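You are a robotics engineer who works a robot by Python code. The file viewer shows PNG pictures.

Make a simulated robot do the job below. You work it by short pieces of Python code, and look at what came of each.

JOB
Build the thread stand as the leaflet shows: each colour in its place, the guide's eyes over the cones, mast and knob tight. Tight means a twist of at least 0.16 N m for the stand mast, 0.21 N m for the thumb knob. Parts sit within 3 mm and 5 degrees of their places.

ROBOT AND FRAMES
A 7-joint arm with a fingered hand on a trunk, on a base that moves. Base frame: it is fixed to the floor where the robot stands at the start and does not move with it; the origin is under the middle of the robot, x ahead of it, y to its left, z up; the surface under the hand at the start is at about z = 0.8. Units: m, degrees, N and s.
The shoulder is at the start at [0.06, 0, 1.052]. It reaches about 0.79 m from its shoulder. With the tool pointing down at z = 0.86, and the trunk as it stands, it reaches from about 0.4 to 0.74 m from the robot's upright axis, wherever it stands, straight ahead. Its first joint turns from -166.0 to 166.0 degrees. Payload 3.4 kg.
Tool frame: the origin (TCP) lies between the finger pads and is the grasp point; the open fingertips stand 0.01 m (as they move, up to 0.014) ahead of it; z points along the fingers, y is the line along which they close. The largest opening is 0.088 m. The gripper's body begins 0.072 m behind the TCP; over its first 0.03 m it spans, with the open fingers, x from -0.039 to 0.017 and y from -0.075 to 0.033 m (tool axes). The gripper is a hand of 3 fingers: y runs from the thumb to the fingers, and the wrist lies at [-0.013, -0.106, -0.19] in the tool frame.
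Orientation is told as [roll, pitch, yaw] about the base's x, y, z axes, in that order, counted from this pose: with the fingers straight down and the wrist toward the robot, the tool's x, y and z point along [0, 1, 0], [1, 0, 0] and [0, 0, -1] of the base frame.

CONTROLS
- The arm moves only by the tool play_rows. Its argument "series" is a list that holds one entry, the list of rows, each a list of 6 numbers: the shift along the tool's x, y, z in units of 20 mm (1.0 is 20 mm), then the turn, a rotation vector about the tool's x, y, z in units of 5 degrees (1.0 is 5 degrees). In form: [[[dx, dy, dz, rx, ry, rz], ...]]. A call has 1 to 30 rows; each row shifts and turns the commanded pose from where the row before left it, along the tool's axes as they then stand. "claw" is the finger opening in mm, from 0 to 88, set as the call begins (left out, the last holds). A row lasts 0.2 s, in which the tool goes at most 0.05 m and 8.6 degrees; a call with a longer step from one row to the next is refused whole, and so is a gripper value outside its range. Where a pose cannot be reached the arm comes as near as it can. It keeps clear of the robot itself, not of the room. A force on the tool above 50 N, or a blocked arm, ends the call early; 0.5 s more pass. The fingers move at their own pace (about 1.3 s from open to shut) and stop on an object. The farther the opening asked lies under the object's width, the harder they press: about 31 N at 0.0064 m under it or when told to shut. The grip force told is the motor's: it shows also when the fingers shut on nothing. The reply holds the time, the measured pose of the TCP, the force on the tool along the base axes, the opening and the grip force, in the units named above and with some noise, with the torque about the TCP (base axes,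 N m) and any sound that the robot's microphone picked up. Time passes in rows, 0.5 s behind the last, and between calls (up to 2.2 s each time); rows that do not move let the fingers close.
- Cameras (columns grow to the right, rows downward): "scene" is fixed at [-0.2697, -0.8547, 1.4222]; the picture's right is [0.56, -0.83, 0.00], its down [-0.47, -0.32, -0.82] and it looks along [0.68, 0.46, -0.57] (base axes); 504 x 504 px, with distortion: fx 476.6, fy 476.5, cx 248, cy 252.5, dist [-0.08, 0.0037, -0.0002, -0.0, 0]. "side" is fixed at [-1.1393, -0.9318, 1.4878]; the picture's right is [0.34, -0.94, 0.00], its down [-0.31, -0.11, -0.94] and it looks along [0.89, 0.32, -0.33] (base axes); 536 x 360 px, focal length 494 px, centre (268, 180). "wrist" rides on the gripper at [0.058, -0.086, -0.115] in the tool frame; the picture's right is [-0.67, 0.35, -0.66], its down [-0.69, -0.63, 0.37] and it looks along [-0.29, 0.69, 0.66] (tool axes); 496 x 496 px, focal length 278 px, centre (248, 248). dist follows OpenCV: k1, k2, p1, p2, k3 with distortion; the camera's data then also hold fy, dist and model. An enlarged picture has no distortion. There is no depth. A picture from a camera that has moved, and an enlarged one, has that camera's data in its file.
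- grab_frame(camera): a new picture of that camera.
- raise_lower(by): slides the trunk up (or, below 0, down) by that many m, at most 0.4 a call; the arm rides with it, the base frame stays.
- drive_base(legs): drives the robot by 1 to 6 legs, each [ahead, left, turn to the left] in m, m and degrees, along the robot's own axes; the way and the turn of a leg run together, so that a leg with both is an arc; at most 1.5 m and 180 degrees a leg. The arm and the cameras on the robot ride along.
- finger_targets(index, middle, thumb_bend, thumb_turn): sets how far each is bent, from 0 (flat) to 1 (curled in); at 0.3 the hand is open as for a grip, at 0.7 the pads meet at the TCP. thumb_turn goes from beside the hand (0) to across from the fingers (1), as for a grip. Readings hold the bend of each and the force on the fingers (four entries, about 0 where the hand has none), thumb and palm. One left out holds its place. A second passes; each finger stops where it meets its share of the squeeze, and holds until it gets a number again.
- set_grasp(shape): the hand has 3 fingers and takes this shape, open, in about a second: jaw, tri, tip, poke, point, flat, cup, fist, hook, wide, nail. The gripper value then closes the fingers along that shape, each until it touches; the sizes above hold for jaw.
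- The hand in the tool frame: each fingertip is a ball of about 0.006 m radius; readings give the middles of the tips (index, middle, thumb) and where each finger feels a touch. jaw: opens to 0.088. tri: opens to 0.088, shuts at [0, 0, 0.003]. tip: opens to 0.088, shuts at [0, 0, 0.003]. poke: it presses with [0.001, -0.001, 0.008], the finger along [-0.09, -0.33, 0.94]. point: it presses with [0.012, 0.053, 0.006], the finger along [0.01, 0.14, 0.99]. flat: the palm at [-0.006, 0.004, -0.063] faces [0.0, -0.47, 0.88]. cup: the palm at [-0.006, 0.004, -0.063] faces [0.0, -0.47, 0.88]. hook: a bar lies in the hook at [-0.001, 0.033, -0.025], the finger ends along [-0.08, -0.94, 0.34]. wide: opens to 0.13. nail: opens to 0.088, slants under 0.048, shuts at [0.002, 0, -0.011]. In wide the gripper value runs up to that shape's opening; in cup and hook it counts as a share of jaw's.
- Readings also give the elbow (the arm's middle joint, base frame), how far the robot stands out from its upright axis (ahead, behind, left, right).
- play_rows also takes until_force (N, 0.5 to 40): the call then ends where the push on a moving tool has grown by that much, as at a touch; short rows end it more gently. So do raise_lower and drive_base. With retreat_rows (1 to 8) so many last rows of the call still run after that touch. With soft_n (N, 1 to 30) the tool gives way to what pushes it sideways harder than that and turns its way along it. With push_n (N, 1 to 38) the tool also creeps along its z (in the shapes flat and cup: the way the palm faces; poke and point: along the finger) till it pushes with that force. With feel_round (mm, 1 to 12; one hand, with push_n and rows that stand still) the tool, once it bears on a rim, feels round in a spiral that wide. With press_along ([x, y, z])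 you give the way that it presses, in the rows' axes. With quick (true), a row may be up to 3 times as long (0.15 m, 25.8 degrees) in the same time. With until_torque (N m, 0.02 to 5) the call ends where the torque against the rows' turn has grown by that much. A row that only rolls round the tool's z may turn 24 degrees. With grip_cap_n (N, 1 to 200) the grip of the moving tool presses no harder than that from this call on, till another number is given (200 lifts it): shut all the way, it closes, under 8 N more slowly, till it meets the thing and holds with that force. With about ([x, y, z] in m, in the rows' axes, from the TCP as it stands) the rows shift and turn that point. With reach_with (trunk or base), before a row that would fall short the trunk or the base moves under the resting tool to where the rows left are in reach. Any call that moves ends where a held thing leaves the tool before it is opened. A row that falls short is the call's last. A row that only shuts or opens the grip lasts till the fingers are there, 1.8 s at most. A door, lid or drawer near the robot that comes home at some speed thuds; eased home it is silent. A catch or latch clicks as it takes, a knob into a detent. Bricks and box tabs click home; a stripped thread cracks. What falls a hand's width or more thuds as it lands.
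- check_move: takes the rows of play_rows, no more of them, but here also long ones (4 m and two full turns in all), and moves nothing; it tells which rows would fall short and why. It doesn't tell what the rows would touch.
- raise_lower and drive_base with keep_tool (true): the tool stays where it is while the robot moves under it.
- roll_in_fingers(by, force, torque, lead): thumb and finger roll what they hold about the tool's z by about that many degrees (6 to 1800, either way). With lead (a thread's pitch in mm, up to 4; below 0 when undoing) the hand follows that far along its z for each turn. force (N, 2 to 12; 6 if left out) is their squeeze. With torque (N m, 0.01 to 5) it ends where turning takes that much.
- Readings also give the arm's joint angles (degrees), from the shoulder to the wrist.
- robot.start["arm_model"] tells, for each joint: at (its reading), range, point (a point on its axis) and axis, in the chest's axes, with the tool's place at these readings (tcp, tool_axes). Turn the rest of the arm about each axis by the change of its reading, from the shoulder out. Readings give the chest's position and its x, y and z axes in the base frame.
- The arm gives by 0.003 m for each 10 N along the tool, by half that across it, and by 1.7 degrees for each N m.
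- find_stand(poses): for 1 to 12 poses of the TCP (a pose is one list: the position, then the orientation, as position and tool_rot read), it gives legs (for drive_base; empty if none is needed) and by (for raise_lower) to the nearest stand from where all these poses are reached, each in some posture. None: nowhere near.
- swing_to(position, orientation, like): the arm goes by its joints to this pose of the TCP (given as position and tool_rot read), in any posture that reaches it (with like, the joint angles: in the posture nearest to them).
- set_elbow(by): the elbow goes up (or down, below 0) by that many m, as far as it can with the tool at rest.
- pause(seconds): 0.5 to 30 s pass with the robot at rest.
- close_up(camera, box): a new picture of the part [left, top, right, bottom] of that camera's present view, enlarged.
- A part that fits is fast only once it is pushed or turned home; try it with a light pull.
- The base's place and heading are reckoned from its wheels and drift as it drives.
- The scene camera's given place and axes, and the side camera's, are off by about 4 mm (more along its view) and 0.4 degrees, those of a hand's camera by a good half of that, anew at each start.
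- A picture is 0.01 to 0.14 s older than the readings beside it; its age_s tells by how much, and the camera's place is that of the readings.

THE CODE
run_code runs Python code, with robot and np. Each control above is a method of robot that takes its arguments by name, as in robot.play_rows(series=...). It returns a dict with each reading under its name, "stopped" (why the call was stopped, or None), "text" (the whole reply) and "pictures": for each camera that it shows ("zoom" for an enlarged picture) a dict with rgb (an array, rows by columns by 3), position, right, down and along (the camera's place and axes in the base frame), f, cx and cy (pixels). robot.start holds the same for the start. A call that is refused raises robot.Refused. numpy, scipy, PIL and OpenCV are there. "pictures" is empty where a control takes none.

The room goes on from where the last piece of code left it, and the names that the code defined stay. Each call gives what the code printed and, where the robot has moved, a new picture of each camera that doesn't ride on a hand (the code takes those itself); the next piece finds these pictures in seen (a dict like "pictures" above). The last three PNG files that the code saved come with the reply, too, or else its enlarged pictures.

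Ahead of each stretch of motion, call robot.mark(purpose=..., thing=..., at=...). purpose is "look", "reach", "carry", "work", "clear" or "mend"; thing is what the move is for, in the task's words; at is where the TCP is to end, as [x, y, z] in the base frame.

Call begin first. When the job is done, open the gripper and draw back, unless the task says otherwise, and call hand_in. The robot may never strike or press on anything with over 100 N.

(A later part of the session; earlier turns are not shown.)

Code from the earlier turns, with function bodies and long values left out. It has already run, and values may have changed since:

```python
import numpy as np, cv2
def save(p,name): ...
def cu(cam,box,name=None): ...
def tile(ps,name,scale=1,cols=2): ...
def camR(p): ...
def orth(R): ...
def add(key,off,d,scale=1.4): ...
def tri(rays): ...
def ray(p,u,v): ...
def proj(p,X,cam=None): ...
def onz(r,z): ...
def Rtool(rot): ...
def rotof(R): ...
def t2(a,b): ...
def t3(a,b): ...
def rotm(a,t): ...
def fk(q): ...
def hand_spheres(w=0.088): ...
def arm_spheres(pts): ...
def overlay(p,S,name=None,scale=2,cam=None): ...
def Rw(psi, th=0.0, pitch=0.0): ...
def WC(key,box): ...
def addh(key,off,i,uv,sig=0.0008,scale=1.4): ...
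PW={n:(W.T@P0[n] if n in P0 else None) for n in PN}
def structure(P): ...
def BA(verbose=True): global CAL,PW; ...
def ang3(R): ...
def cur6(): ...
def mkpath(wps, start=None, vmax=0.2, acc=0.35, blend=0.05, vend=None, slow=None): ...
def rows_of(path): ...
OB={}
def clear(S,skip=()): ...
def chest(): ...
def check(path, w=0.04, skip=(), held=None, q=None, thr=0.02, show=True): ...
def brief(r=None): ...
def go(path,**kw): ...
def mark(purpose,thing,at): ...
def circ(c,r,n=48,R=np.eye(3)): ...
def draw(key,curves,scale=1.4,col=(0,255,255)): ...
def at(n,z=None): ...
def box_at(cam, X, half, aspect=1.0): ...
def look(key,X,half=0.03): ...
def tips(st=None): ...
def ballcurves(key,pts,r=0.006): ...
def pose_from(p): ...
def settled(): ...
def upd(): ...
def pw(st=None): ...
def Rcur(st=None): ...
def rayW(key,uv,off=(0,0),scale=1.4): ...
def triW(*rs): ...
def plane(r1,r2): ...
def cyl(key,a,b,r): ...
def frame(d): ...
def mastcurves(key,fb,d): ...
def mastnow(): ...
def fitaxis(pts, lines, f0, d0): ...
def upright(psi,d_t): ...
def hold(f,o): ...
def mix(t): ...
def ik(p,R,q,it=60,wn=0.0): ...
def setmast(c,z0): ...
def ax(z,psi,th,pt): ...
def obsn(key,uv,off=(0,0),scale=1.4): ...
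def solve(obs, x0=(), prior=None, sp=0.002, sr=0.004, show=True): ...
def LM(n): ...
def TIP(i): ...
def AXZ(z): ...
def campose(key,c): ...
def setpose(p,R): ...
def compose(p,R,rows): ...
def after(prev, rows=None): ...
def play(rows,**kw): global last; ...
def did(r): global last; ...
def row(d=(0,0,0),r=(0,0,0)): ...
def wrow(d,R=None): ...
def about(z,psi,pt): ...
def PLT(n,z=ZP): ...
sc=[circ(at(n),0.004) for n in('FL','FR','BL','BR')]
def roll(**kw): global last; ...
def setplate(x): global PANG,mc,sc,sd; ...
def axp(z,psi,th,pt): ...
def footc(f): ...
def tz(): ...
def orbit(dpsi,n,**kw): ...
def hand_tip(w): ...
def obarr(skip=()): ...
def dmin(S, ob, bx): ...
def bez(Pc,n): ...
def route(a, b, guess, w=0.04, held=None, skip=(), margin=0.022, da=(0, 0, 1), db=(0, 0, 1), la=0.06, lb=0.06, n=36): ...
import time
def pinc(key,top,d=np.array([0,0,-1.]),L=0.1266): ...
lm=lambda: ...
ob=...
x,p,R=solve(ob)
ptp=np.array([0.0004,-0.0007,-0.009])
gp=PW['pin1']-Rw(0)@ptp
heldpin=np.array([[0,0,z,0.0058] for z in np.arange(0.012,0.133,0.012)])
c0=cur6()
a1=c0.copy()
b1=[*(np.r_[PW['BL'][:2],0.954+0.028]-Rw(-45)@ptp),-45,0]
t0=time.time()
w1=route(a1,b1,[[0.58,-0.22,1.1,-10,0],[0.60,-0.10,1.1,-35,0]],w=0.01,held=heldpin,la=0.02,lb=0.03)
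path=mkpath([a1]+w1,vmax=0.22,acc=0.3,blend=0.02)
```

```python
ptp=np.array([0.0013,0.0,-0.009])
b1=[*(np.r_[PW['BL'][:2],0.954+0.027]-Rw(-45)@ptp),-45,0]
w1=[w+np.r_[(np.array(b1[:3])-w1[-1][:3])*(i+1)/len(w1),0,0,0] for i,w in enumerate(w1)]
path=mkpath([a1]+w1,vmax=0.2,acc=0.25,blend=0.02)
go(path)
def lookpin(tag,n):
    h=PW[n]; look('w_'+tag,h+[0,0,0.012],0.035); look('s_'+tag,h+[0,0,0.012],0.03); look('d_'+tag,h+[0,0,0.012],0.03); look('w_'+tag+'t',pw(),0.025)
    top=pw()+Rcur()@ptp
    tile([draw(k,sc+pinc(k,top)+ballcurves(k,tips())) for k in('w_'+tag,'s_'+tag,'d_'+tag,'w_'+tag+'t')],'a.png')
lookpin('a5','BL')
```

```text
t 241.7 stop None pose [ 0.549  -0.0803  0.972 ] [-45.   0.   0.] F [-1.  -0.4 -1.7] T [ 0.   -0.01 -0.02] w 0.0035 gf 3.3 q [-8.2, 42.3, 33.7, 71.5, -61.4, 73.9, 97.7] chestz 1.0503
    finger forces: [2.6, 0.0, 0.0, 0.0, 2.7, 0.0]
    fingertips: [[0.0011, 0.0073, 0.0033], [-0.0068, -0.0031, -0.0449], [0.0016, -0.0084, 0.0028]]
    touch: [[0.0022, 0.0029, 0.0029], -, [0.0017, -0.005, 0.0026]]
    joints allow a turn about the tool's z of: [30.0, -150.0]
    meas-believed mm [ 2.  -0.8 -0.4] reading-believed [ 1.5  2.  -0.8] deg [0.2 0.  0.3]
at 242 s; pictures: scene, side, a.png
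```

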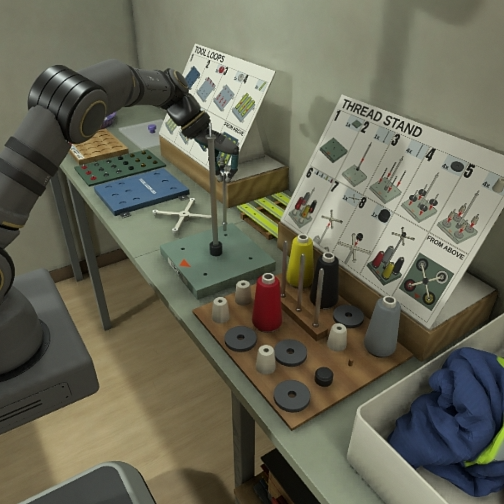

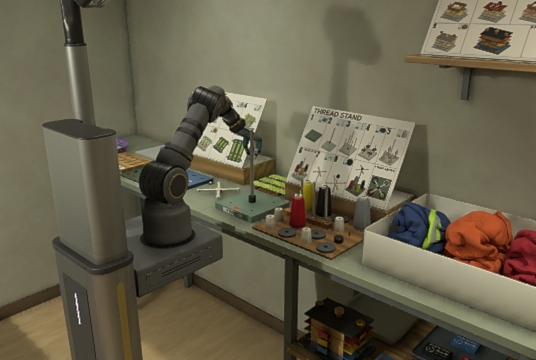

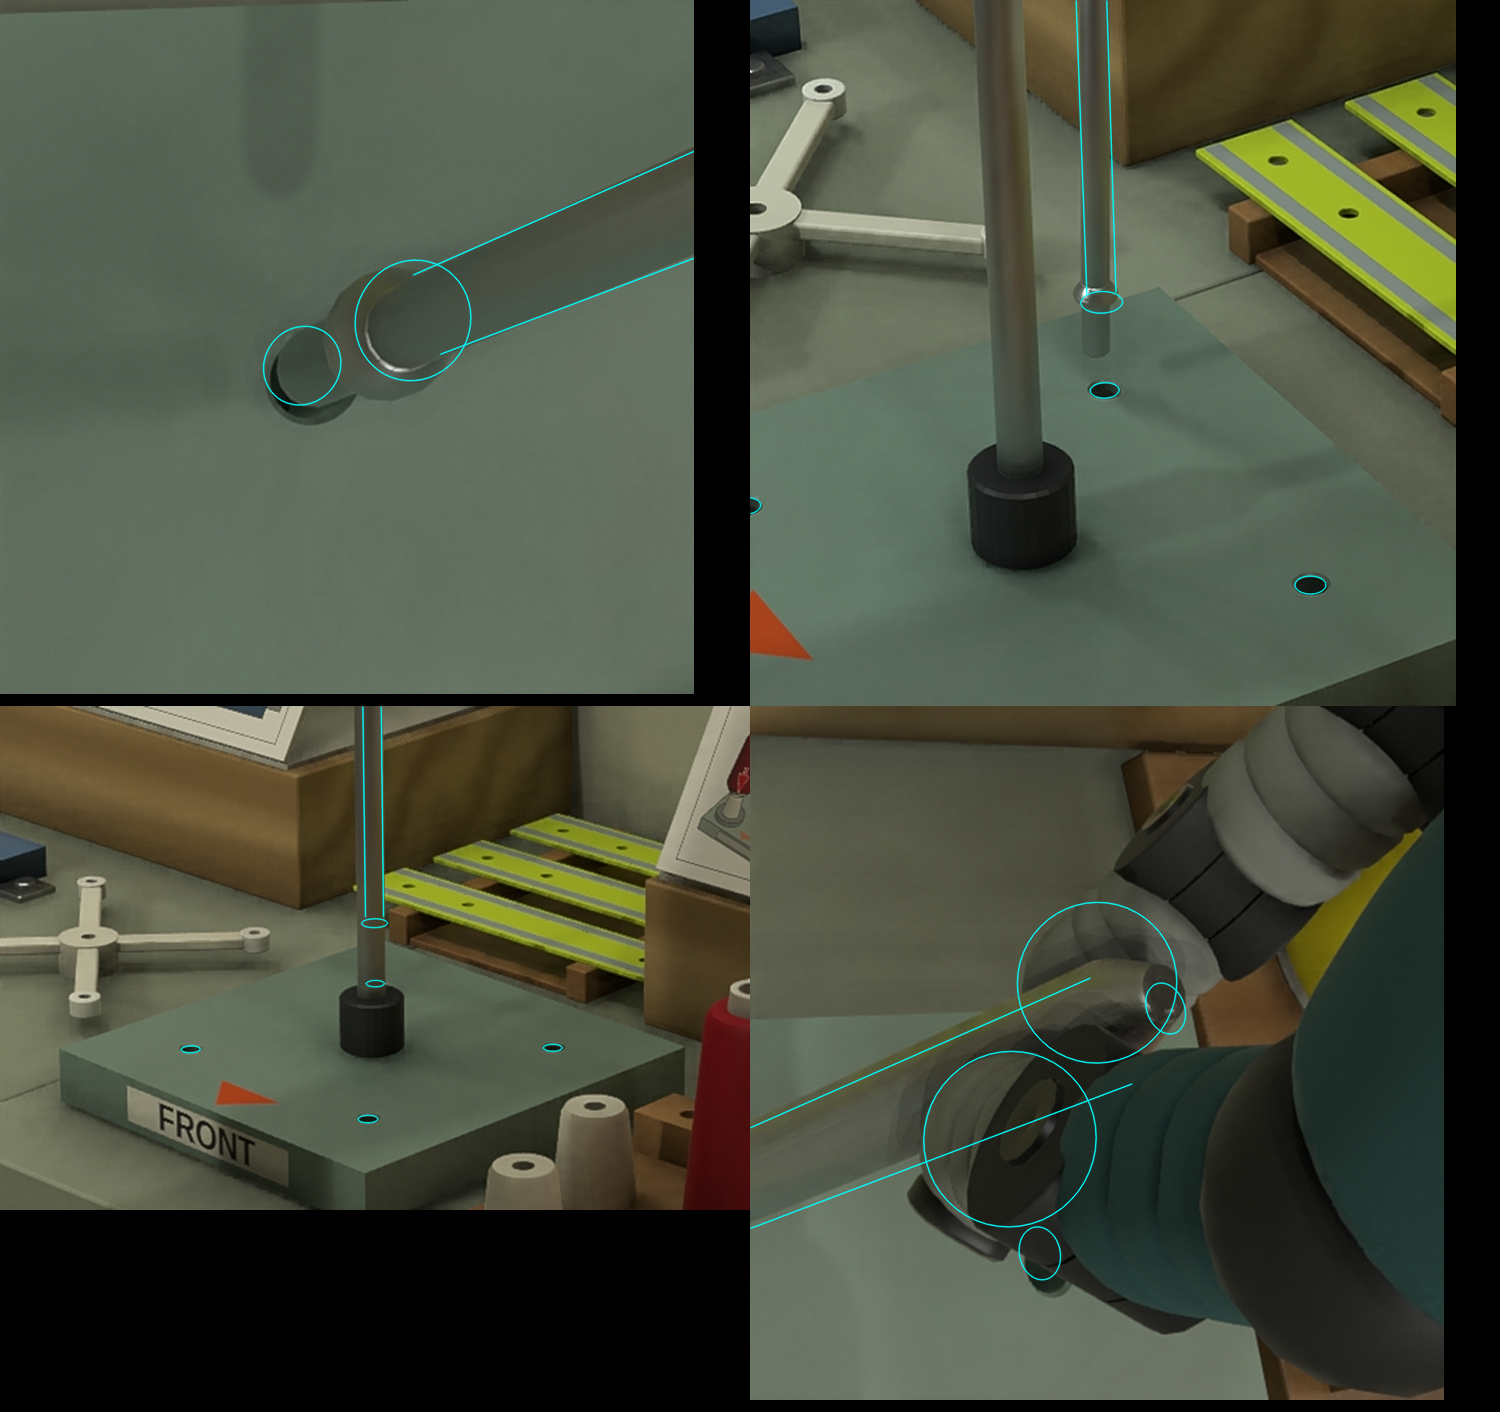

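```python
def pinsolve(tag,n,whole,wbead,sbead,extra=(),L=0.0165,wend=None,send=None):
    # x: bead centre; the pin runs from the pinch through the bead
    def END(x,p,R):
        d=x[:3]-(p+R@(ptp+[0,0,0.012])); return x[:3]+L*d/np.linalg.norm(d)
    B=lambda x,p,R:x[:3]
    ob=[(obsn('w_'+tag,whole),LM(n),1.5e-4),(obsn('w_'+tag,wbead),B,1.5e-4)]+list(extra)
    if sbead is not None: ob.append((obsn('s_'+tag,sbead,(750,0)),B,2e-4))
    if wend is not None: ob.append((obsn('w_'+tag,wend),END,4e-4))
    if send is not None: ob.append((obsn('s_'+tag,send,(750,0)),END,4e-4))
    x,p,R=solve(ob,PW[n]+[0,0,0.028],prior=lambda x,p,R:[(np.linalg.norm(x[:3]-p-R@ptp)-0.1266)/0.001],sp=0.0015,sr=0.003)
    e=END(x,p,R); print('bead',x-PW[n],'end',e-PW[n],'top',p+R@ptp-PW[n]); return e-PW[n],p,R
off,p,R=pinsolve('a5','BL',(311,375),(390,334),(1094.5,295),wend=(313,367),send=(1095.5,349))
```

```text
hand err mm [ 0.9  0.8 -0.1] deg [-0.01 -0.06  0.01] res [ 0.  -0.1 -0.1  0.1  0.1  0.2  0.6 -0.3  0.  -0.8]
bead [-0.0001  0.0035  0.0291] end [-0.0002  0.0039  0.0126] top [0.0009 0.0008 0.1552]
at 242 s; pictures: none, as the robot has not moved
```

```python
def insert(off,topoff,force=2.0,depth=0.0145):
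    d=np.array([-off[0],-off[1],-(off[2]-0.003)])
    back=-(np.array(topoff[:2])+d[:2])*0.8
    rows=[wrow(d*[a,a,b]) for a,b in((.3,.15),(.4,.3),(.25,.3),(.05,.25))]+[wrow([0,0,-0.002])]*4+[wrow([*(back/4),-(depth-0.005)/4])]*4+[wrow([0,0,-0.001])]*3
    z0=pw()[2]; play(rows,until_force=force); print('    went down',round((z0-pw()[2])*1000,1),'expected',round((off[2]+depth)*1000,1))
setpose(p,R); insert(off,(p+R@ptp-PW['BL']))
lookpin('a6','BL')
```

```text
t 243.6 stop stopped in row 7: the force on the tool changed by as much as was asked; the commanded pose now lies on the row's line, as far along as the tool got pose [ 0.549  -0.0821  0.9618] [-45.4  -0.   -0. ] F [ 0.3 -0.4  0. ] T [-0.01 -0.01  0.  ] w 0.0023 gf 3.2 q [-8.1, 42.8, 32.9, 72.5, -61.6, 72.8, 98.8] chestz 1.0503
    finger forces: [3.1, 0.0, 0.1, 0.0, 3.1, 0.1]
    fingertips: [[0.0011, 0.0073, 0.0033], [-0.0068, -0.0031, -0.0449], [0.0016, -0.0084, 0.0028]]
    touch: [[0.0018, 0.0026, 0.0037], -, [0.0016, -0.0038, 0.0034]]
    joints allow a turn about the tool's z of: [40.0, -150.0]
    stopped in row 7: the force on the tool changed by as much as was asked; the commanded pose now lies on the row's line, as far along as the tool got
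    meas-believed mm [ 1.1 -1.5 -0.3] reading-believed [ 1.7 -0.5 -0.3] deg [ 0.2 -0.   0.4]
    went down 10.1 expected 27.1
at 244 s; pictures: scene, side, a.png
```

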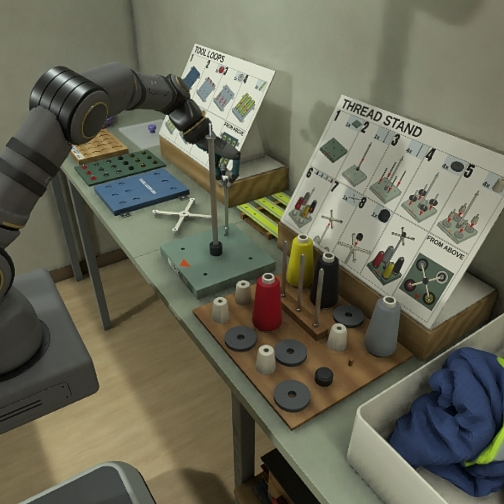

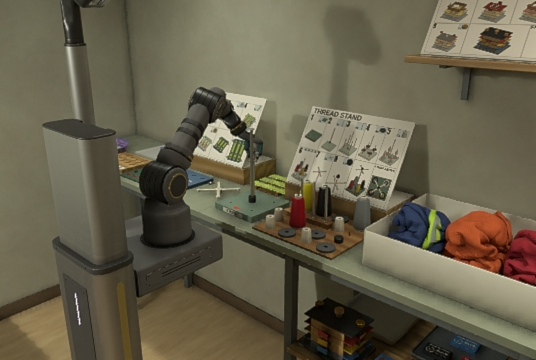

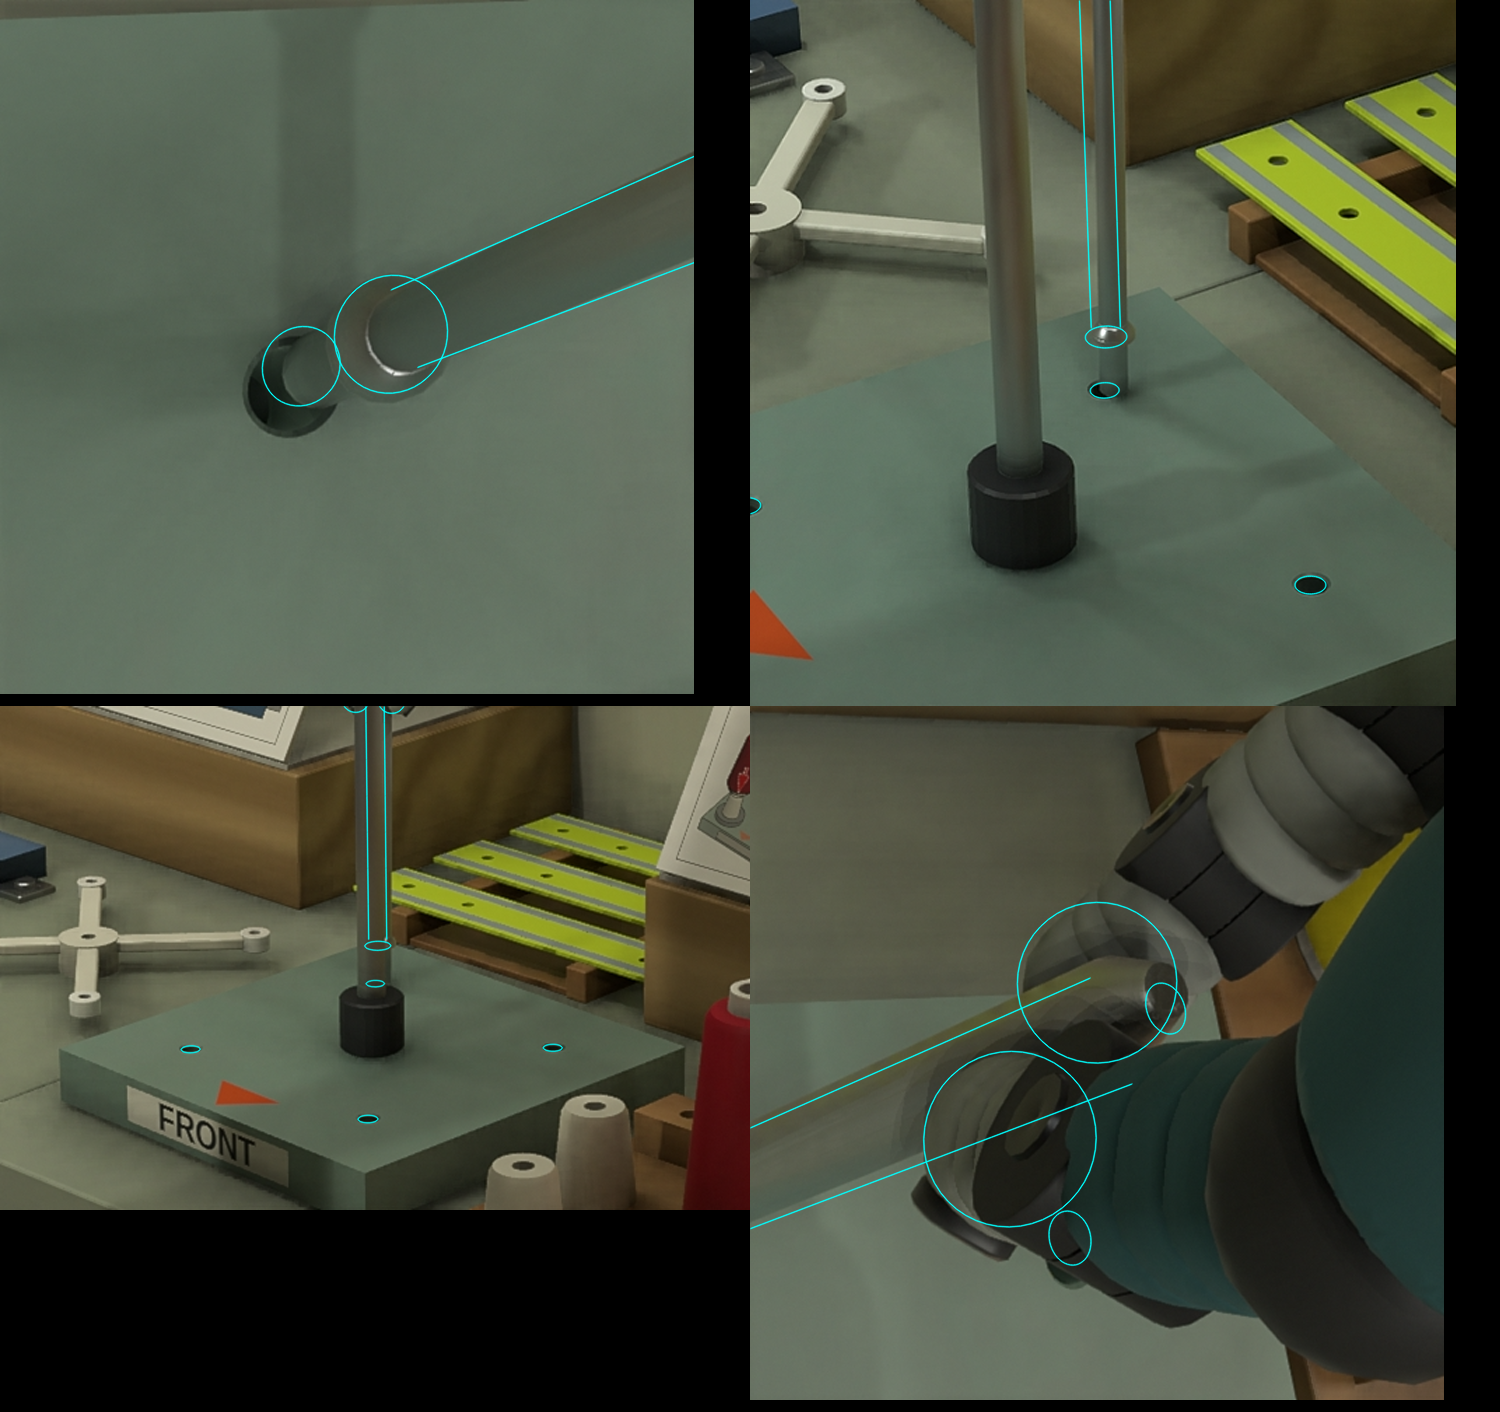

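```python
off,p,R=pinsolve('a6','BL',(291,388),(388,342),(1116,335),wend=(318,371),send=(1113.5,390))
did(robot.pause(seconds=0.5)); lookpin('a7','BL')
```

```text
hand err mm [ 2.5 -1.3  0.3] deg [0.   0.08 0.01] res [-0.1  0.3  0.  -0.2 -0.7  0.4  0.5 -0.5  0.3 -0.9]
bead [ 0.0017 -0.0028  0.0186] end [ 0.0017 -0.0028  0.0021] top [ 0.0024 -0.0032  0.1454]
t 244.1 stop None pose [ 0.5489 -0.082   0.9619] [-45.3   0.   -0. ] F [ 0.7 -0.3  0.5] T [-0.03  0.03  0.01] w 0.0022 gf 3.4 q [-8.1, 42.8, 32.9, 72.5, -61.6, 72.8, 98.8] chestz 1.0503
    mean force: [-0.33, 0.18, 0.42]
    finger forces: [3.0, 0.1, 0.0, 0.1, 2.9, 0.0]
    fingertips: [[0.0011, 0.0073, 0.0033], [-0.0068, -0.0031, -0.0449], [-0.0005, -0.0091, 0.0029]]
    touch: [[0.0018, 0.0033, 0.0041], -, [0.0012, -0.0035, 0.0027]]
    meas-believed mm [ 1.1 -1.5 -0.3] reading-believed [ 1.7 -0.6 -0.4] deg [ 0.2 -0.   0.4]
at 244 s; pictures: scene, side, a.png
```

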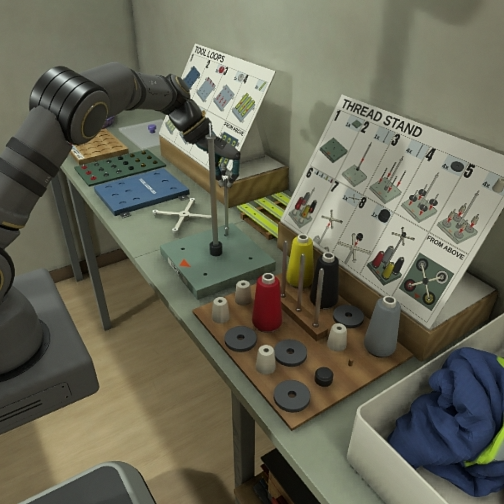

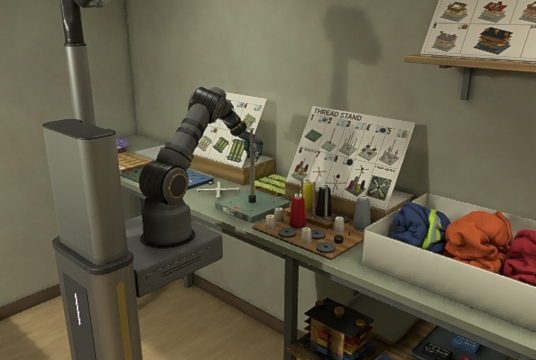

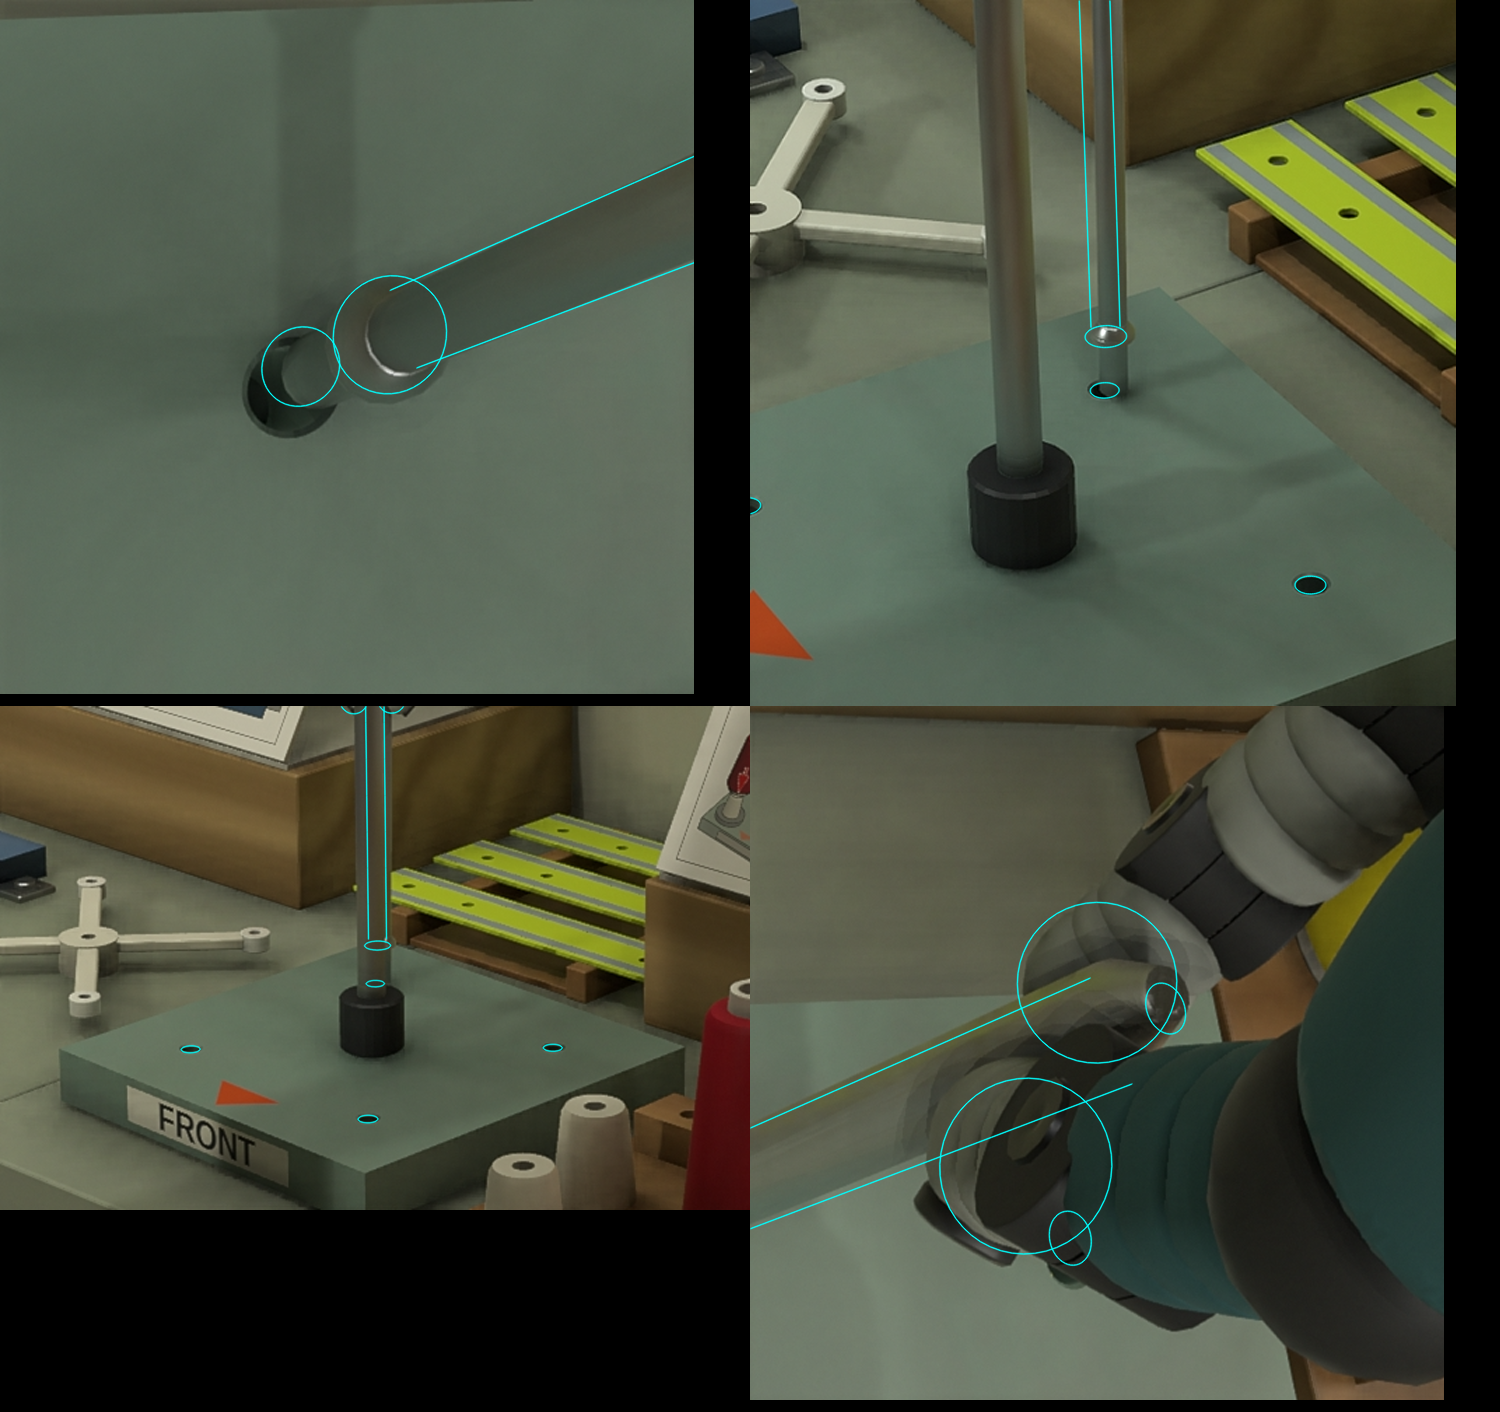

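```python
setpose(p,R)
d=np.array([-0.0019,0.003,0])
rows=[wrow([0,0,0.0015]),wrow(d*0.2+[0,0,0.0005]),wrow(d*0.3),wrow(d*0.3),wrow(d*0.2),wrow([0,0,0])]
play(rows)
z0=pw()[2]; play([wrow([0,0,-0.0015])]*4+[wrow([0,0,-0.0025])]*4+[wrow([0,0,-0.0015])]*4,until_force=2.0); print(z0-pw()[2])
lookpin('a8','BL')
```

```text
t 245.3 stop None pose [ 0.5495 -0.0804  0.9641] [-45.3  -0.1   0. ] F [ 0.   0.4 -0.7] T [0.   0.   0.03] w 0.0026 gf 2.9 q [-8.4, 42.6, 33.0, 72.5, -61.5, 73.2, 98.9] chestz 1.0503
    finger forces: [3.0, 0.1, 0.0, 0.1, 2.8, 0.0]
    fingertips: [[0.0011, 0.0073, 0.0033], [-0.0068, -0.0031, -0.0449], [-0.0005, -0.0091, 0.0029]]
    touch: [[0.0021, 0.0028, 0.0037], -, [0.0009, -0.004, 0.0031]]
    joints allow a turn about the tool's z of: [40.0, -150.0]
    meas-believed mm [-1.1 -0.2  0. ] reading-believed [-1.5 -0.2 -1.1] deg [0.2 0.1 0.2]
t 246.7 stop stopped in row 5: the force on the tool changed by as much as was asked; the commanded pose now lies on the row's line, as far along as the tool got pose [ 0.5497 -0.0807  0.9608] [-45.4  -0.1   0.1] F [0.1 0.5 1.5] T [-0.01  0.02  0.01] w 0.0042 gf 2.9 q [-8.6, 42.6, 32.8, 72.8, -61.5, 72.9, 99.3] chestz 1.0503
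    finger forces: [3.3, 0.0, 0.0, 0.1, 3.3, 0.0]
    fingertips: [[0.0011, 0.0073, 0.0033], [-0.0068, -0.0031, -0.0449], [0.0002, -0.0096, 0.0026]]
    touch: [[0.0025, 0.0025, 0.0036], -, [0.0007, -0.004, 0.0025]]
    joints allow a turn about the tool's z of: [40.0, -150.0]
    stopped in row 5: the force on the tool changed by as much as was asked; the commanded pose now lies on the row's line, as far along as the tool got
    meas-believed mm [-1.1 -0.2  0. ] reading-believed [-0.8  1.2 -0.1] deg [0.2 0.1 0.2]
0.0033067752969363484
at 247 s; pictures: scene, side, a.png
```

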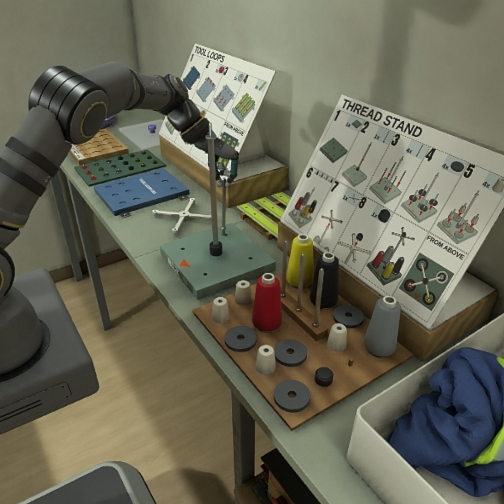

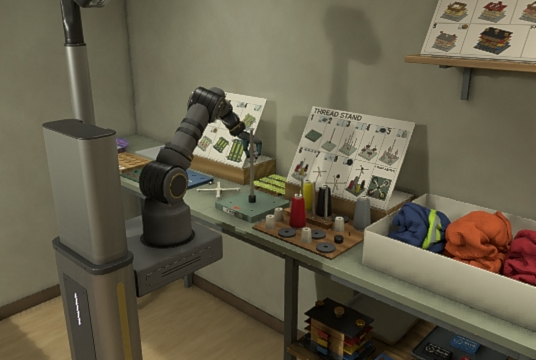

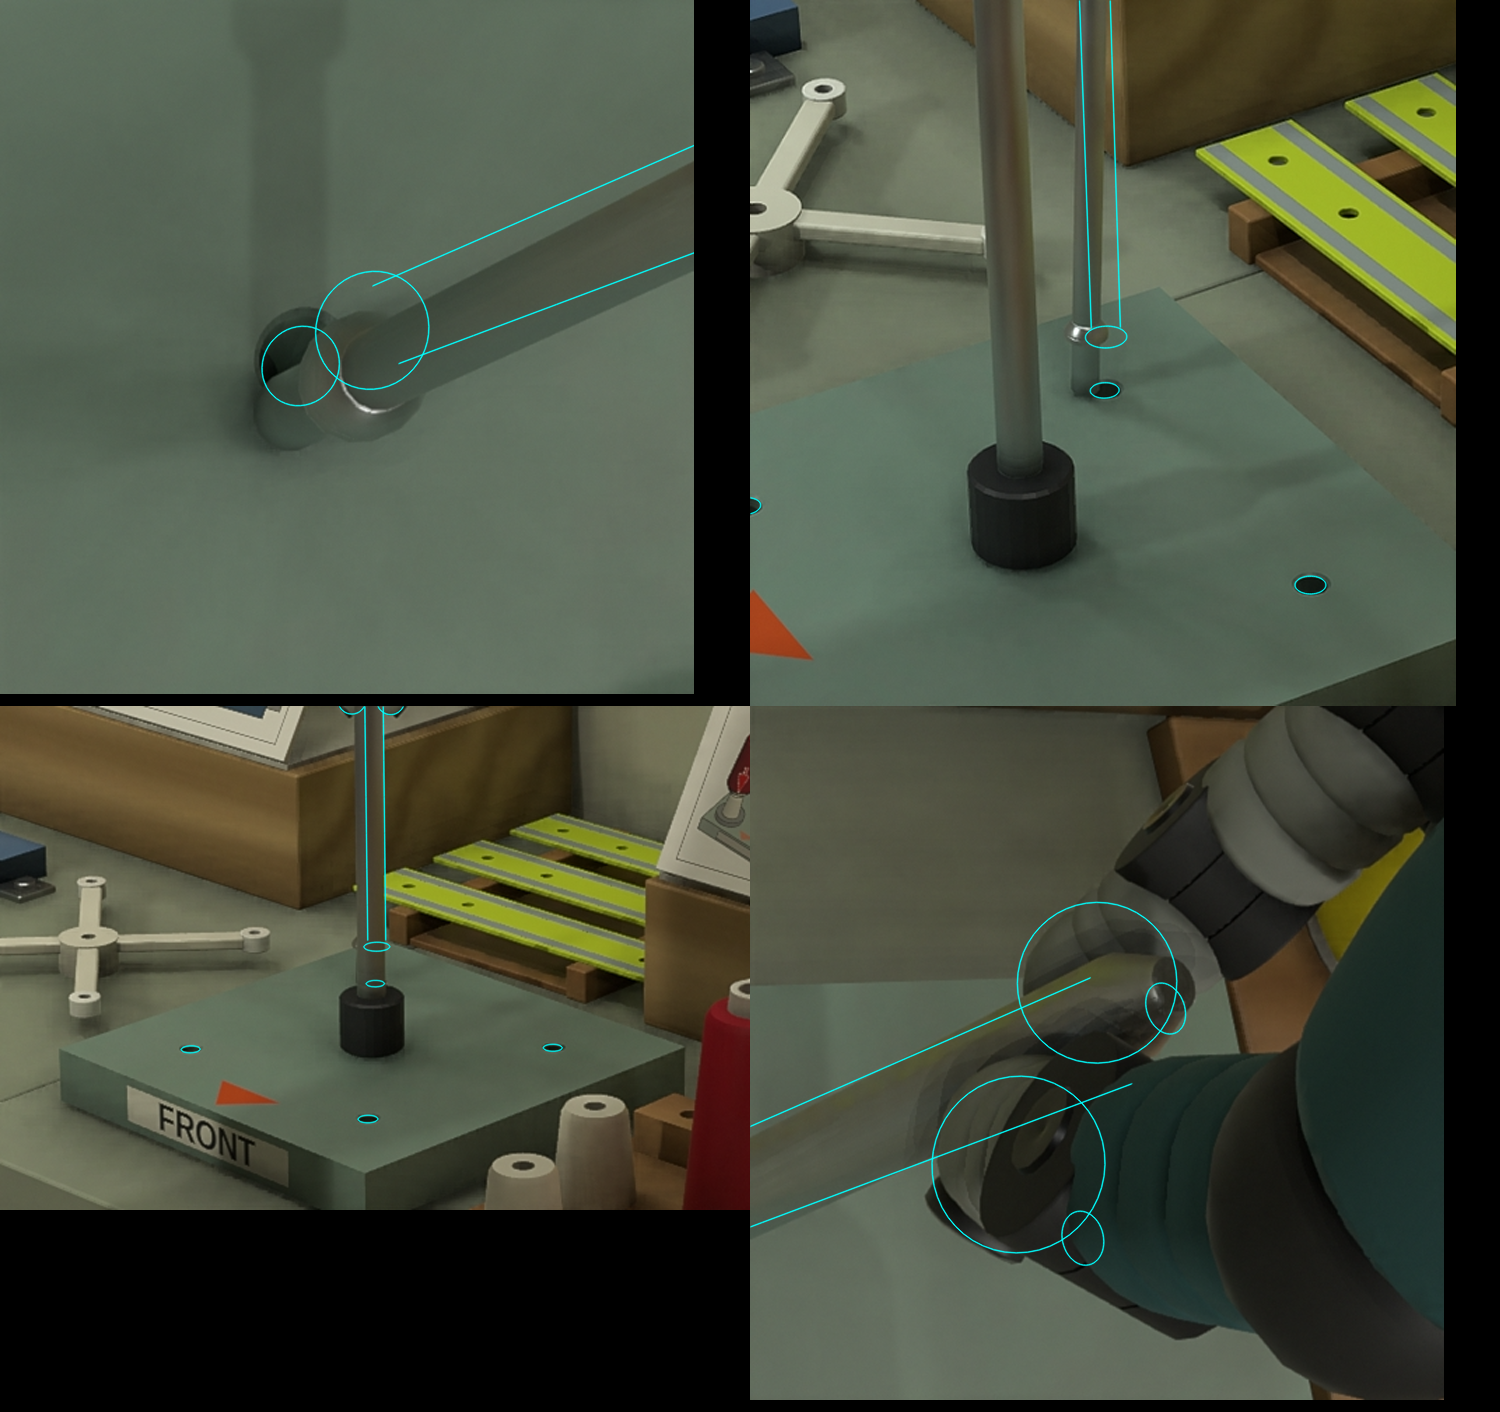

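```python
play([wrow([0,0,0.0015]),wrow([0,0,0.0015]),wrow([0,0,0]),wrow([0,0,0])])
ims=[]
for i in range(3):
    if i: did(robot.pause(seconds=0.5))
    h=PW['BL']; look('w_b%d'%i,h+[0,0,0.012],0.035); look('s_b%d'%i,h+[0,0,0.012],0.03)
    for k in('w_b%d'%i,'s_b%d'%i): ims.append({'rgb':draw(k,sc)['rgb'][150:550,150:550]})
tile(ims,'a.png')
```

```text
t 247.6 stop None pose [ 0.5497 -0.0807  0.9638] [-45.4  -0.1   0.1] F [ 0.7  0.4 -0.4] T [-0.01 -0.   -0.02] w 0.0042 gf 3.1 q [-8.4, 42.4, 32.8, 72.6, -61.3, 73.0, 98.8] chestz 1.0503
    mean force: [-0.17, -0.07, -0.33]
    finger forces: [3.3, 0.0, 0.1, 0.0, 3.3, 0.0]
    fingertips: [[0.0011, 0.0073, 0.0033], [-0.0068, -0.0031, -0.0449], [0.0002, -0.0096, 0.0026]]
    touch: [[0.0022, 0.0031, 0.0035], -, [0.0016, -0.0041, 0.003]]
    joints allow a turn about the tool's z of: [40.0, -150.0]
    meas-believed mm [-1.7 -1.4  1.1] reading-believed [-0.2  0.7  0.2] deg [0.2 0.1 0.2]
t 248.1 stop None pose [ 0.5498 -0.0807  0.9637] [-45.4  -0.1   0.1] F [0.4 0.6 0. ] T [ 0.02  0.01 -0.03] w 0.0042 gf 2.8 q [-8.4, 42.4, 32.8, 72.6, -61.3, 73.0, 98.9] chestz 1.0503
    mean force: [0.28, 0.06, -0.09]
    finger forces: [3.2, 0.1, 0.0, 0.0, 3.2, 0.0]
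    fingertips: [[0.0011, 0.0073, 0.0033], [-0.0068, -0.0031, -0.0449], [0.0002, -0.0096, 0.0026]]
    touch: [[0.0016, 0.0023, 0.0035], -, [0.0011, -0.0036, 0.0029]]
    meas-believed mm [-1.7 -1.4  1.1] reading-believed [-0.3  0.7  0.3] deg [0.2 0.1 0.2]
t 248.6 stop None pose [ 0.5498 -0.0807  0.9637] [-45.4  -0.1   0.1] F [ 0.2 -0.1 -0.6] T [-0.02  0.04  0.03] w 0.0042 gf 3.0 q [-8.4, 42.4, 32.8, 72.6, -61.3, 73.0, 98.9] chestz 1.0503
    mean force: [-0.06, -0.19, -0.67]
    finger forces: [3.2, 0.0, 0.0, 0.1, 3.2, 0.1]
    fingertips: [[0.0011, 0.0073, 0.0033], [-0.0068, -0.0031, -0.0449], [0.0002, -0.0096, 0.0026]]
    touch: [[0.0019, 0.0025, 0.0034], -, [0.0017, -0.0044, 0.0028]]
    meas-believed mm [-1.7 -1.4  1.1] reading-believed [-0.3  0.7  0.2] deg [0.2 0.1 0.2]
at 249 s; pictures: scene, side, a.png
```

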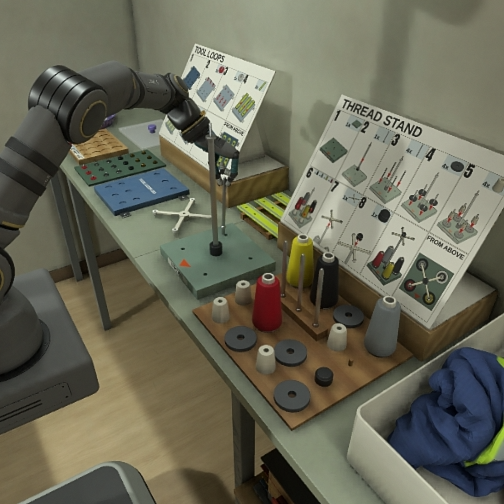

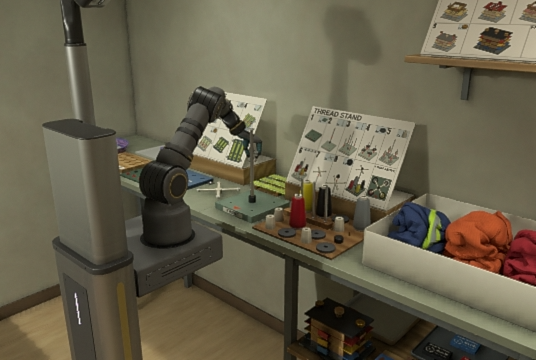

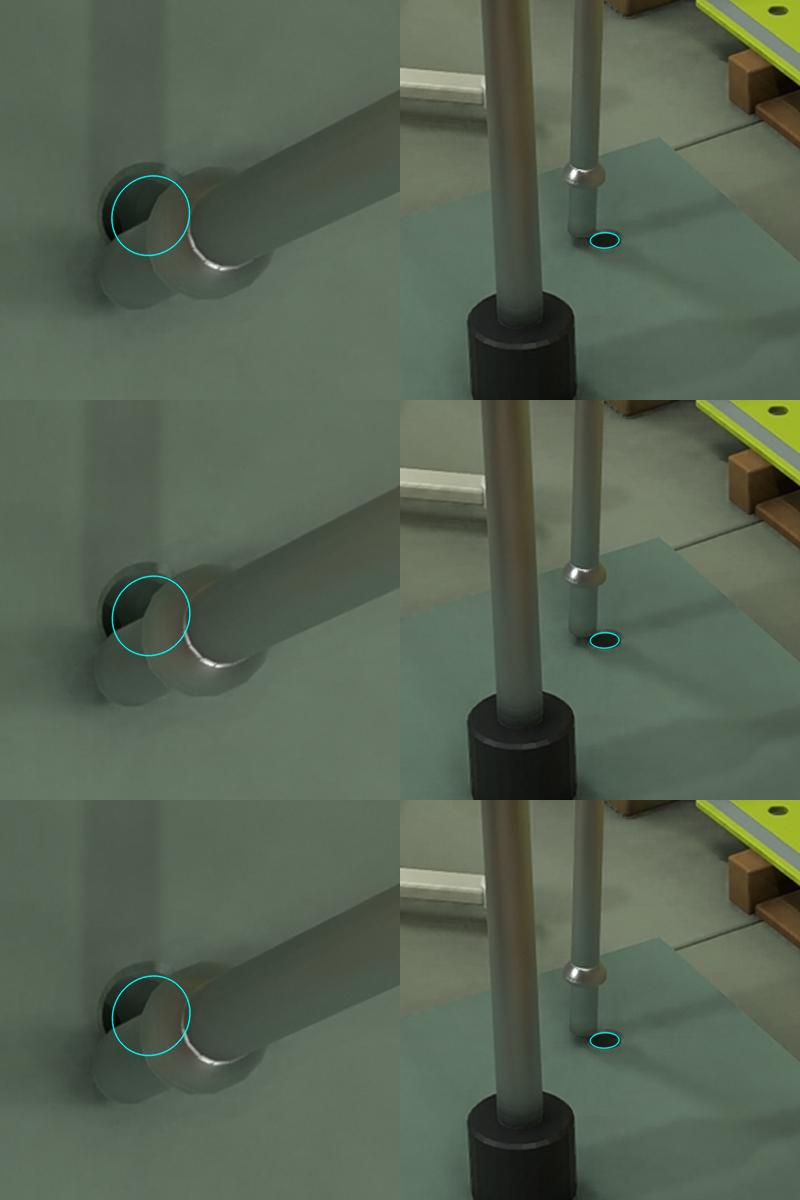

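```python
off,p,R=pinsolve('b2','BL',(298,361),(356,378),(1085,324),wend=(286,408),send=(1083,382),L=0.018)
setpose(p,R); d=np.r_[-off[:2],0]
play([wrow(d*a) for a in(.12,.25,.28,.23,.12,0)])
lookpin('b3','BL')
```

```text
hand err mm [-0.3 -0.   0.9] deg [ 0.    0.07 -0.  ] res [-0.   0.1  0.1 -0.1 -0.2  0.2 -0.4  0.3  0.1 -0.6]
bead [-0.0041  0.0029  0.0213] end [-0.0048  0.0034  0.0034] top [ 0.0005 -0.0005  0.1478]
t 250.0 stop None pose [ 0.5543 -0.0841  0.9645] [-45.4  -0.1   0.2] F [ 0.1  0.4 -0.4] T [-0.02 -0.03 -0.02] w 0.0042 gf 3.1 q [-8.3, 43.0, 32.6, 71.6, -61.4, 73.0, 98.1] chestz 1.0503
    finger forces: [3.2, 0.0, 0.0, 0.0, 3.2, 0.1]
    fingertips: [[0.0011, 0.0073, 0.0033], [-0.0068, -0.0031, -0.0449], [0.0002, -0.0096, 0.0026]]
    touch: [[0.0026, 0.003, 0.0033], -, [0.001, -0.0037, 0.0036]]
    joints allow a turn about the tool's z of: [30.0, -150.0]
    meas-believed mm [-1.  -0.9 -0.9] reading-believed [-1.1 -0.5 -0.2] deg [0.2 0.  0.2]
at 250 s; pictures: scene, side, a.png
```

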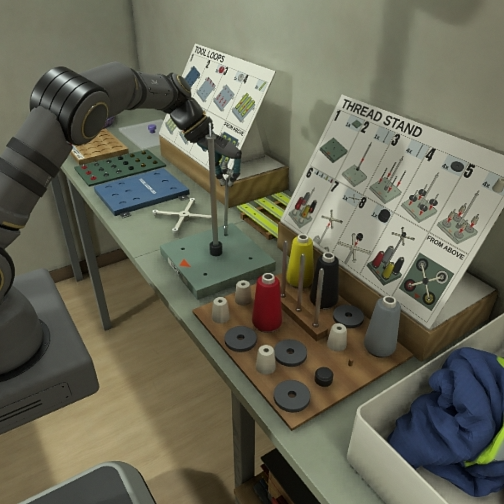

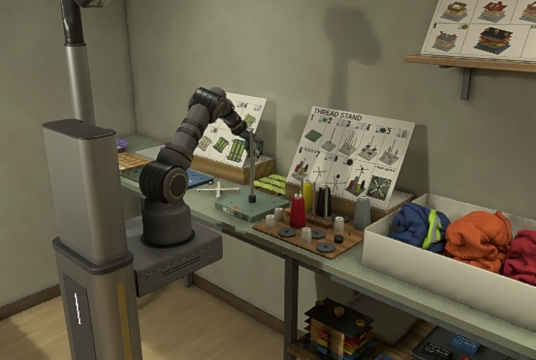

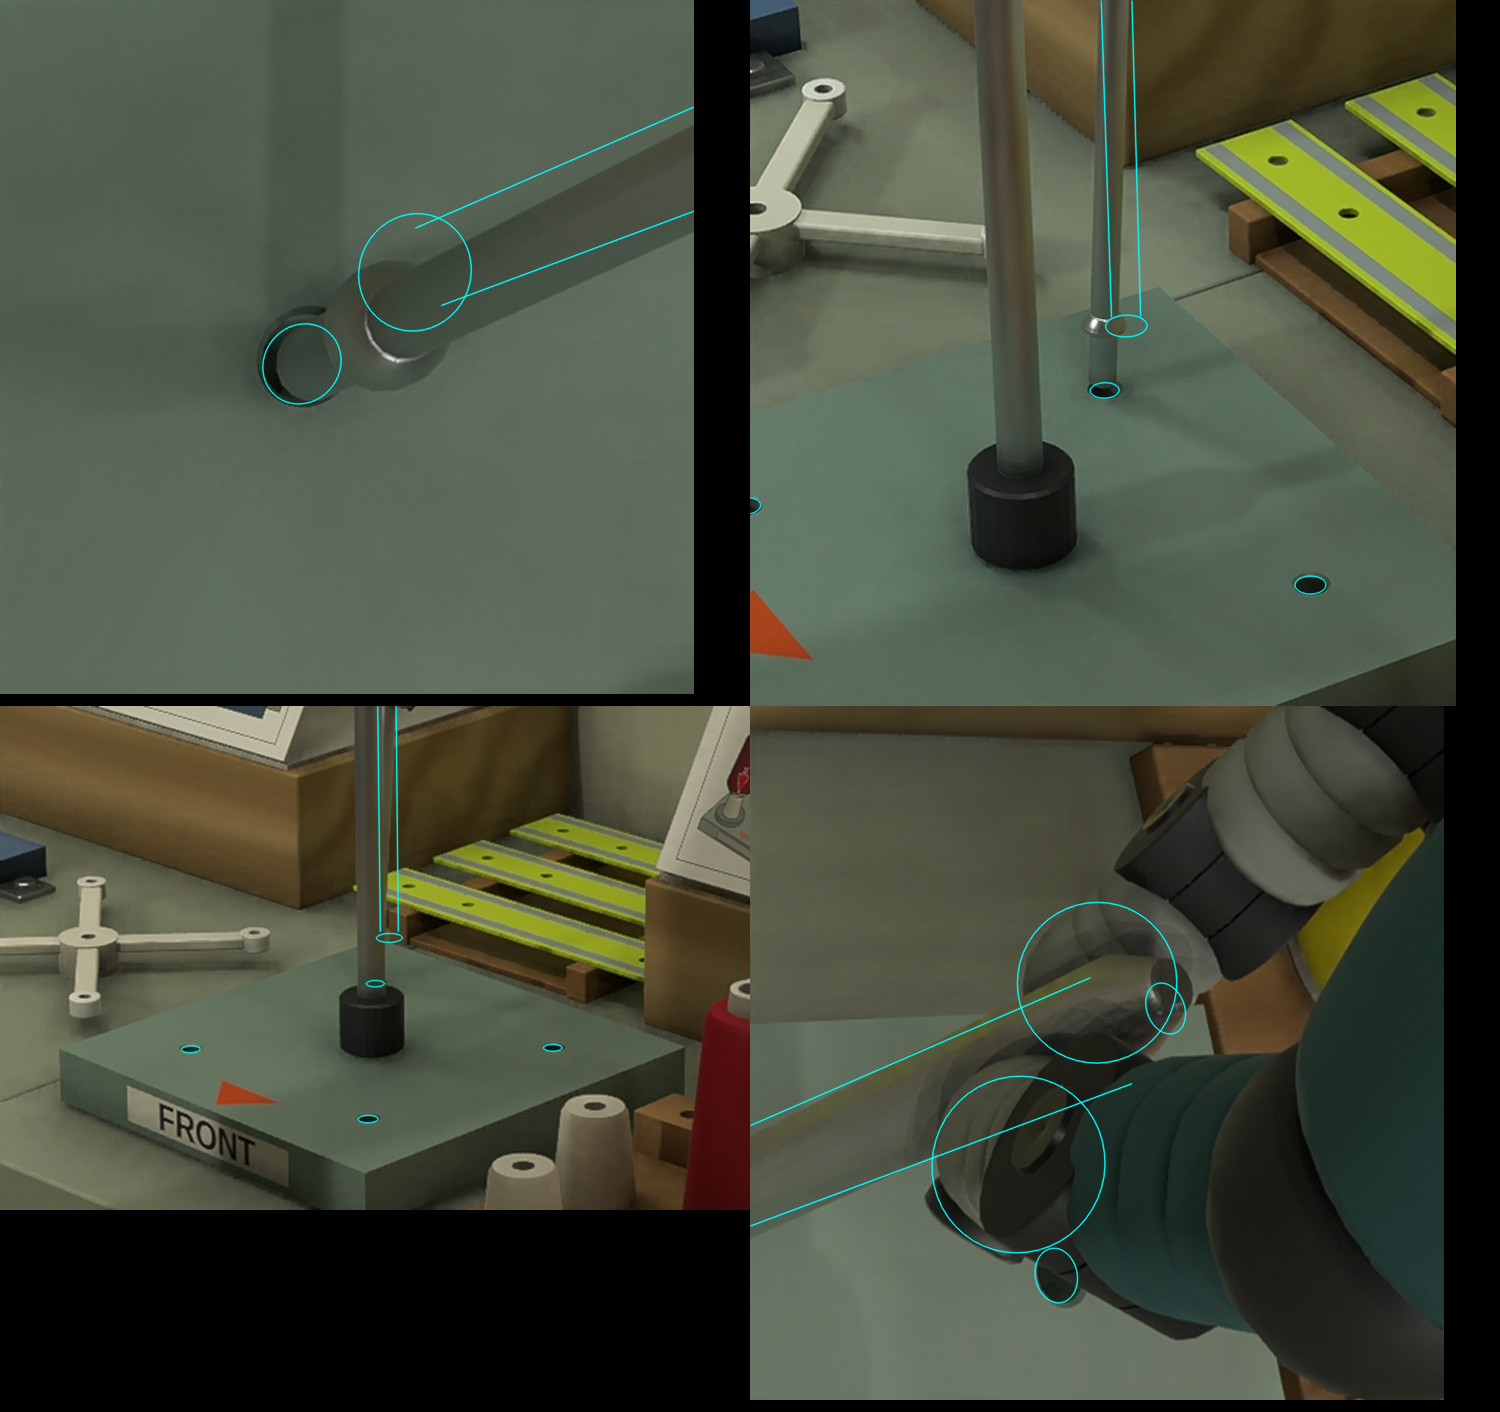

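```python
def sink(h,back,force=2.0):
    back=np.r_[back[:2],0]
    rows=[wrow([0,0,-(h+0.0025)/3])]*3+[wrow(back/3+[0,0,-0.001])]*3+[wrow([0,0,-0.003])]*3+[wrow([0,0,-0.001])]*5
    z0=pw()[2]; play(rows,until_force=force); print('    went down',round((z0-pw()[2])*1000,1),'expected',round((h+0.016)*1000,1))
sink(0.0034,np.array([-0.0052,0.0038]))
lookpin('b4','BL')
```

```text
t 252.1 stop stopped in row 8: the force on the tool changed by as much as was asked; the commanded pose now lies on the row's line, as far along as the tool got pose [ 0.5508 -0.0795  0.9562] [-45.4  -0.    0. ] F [ 0.6  0.3 -0.9] T [-0.05 -0.01  0.01] w 0.0042 gf 2.8 q [-8.8, 42.9, 32.1, 73.2, -61.5, 72.2, 99.7] chestz 1.0503
    finger forces: [3.4, 0.1, 0.1, 0.1, 3.0, 0.0]
    fingertips: [[0.0011, 0.0073, 0.0033], [-0.0068, -0.0031, -0.0449], [0.0002, -0.0096, 0.0026]]
    touch: [[0.0022, 0.0035, 0.0039], -, [0.0017, -0.0043, 0.0017]]
    joints allow a turn about the tool's z of: [40.0, -150.0]
    stopped in row 8: the force on the tool changed by as much as was asked; the commanded pose now lies on the row's line, as far along as the tool got
    meas-believed mm [-1.  -0.9 -0.9] reading-believed [-2.2 -0.3 -1.3] deg [0.2 0.  0.2]
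    went down 8.3 expected 19.4
at 252 s; pictures: scene, side, a.png
```

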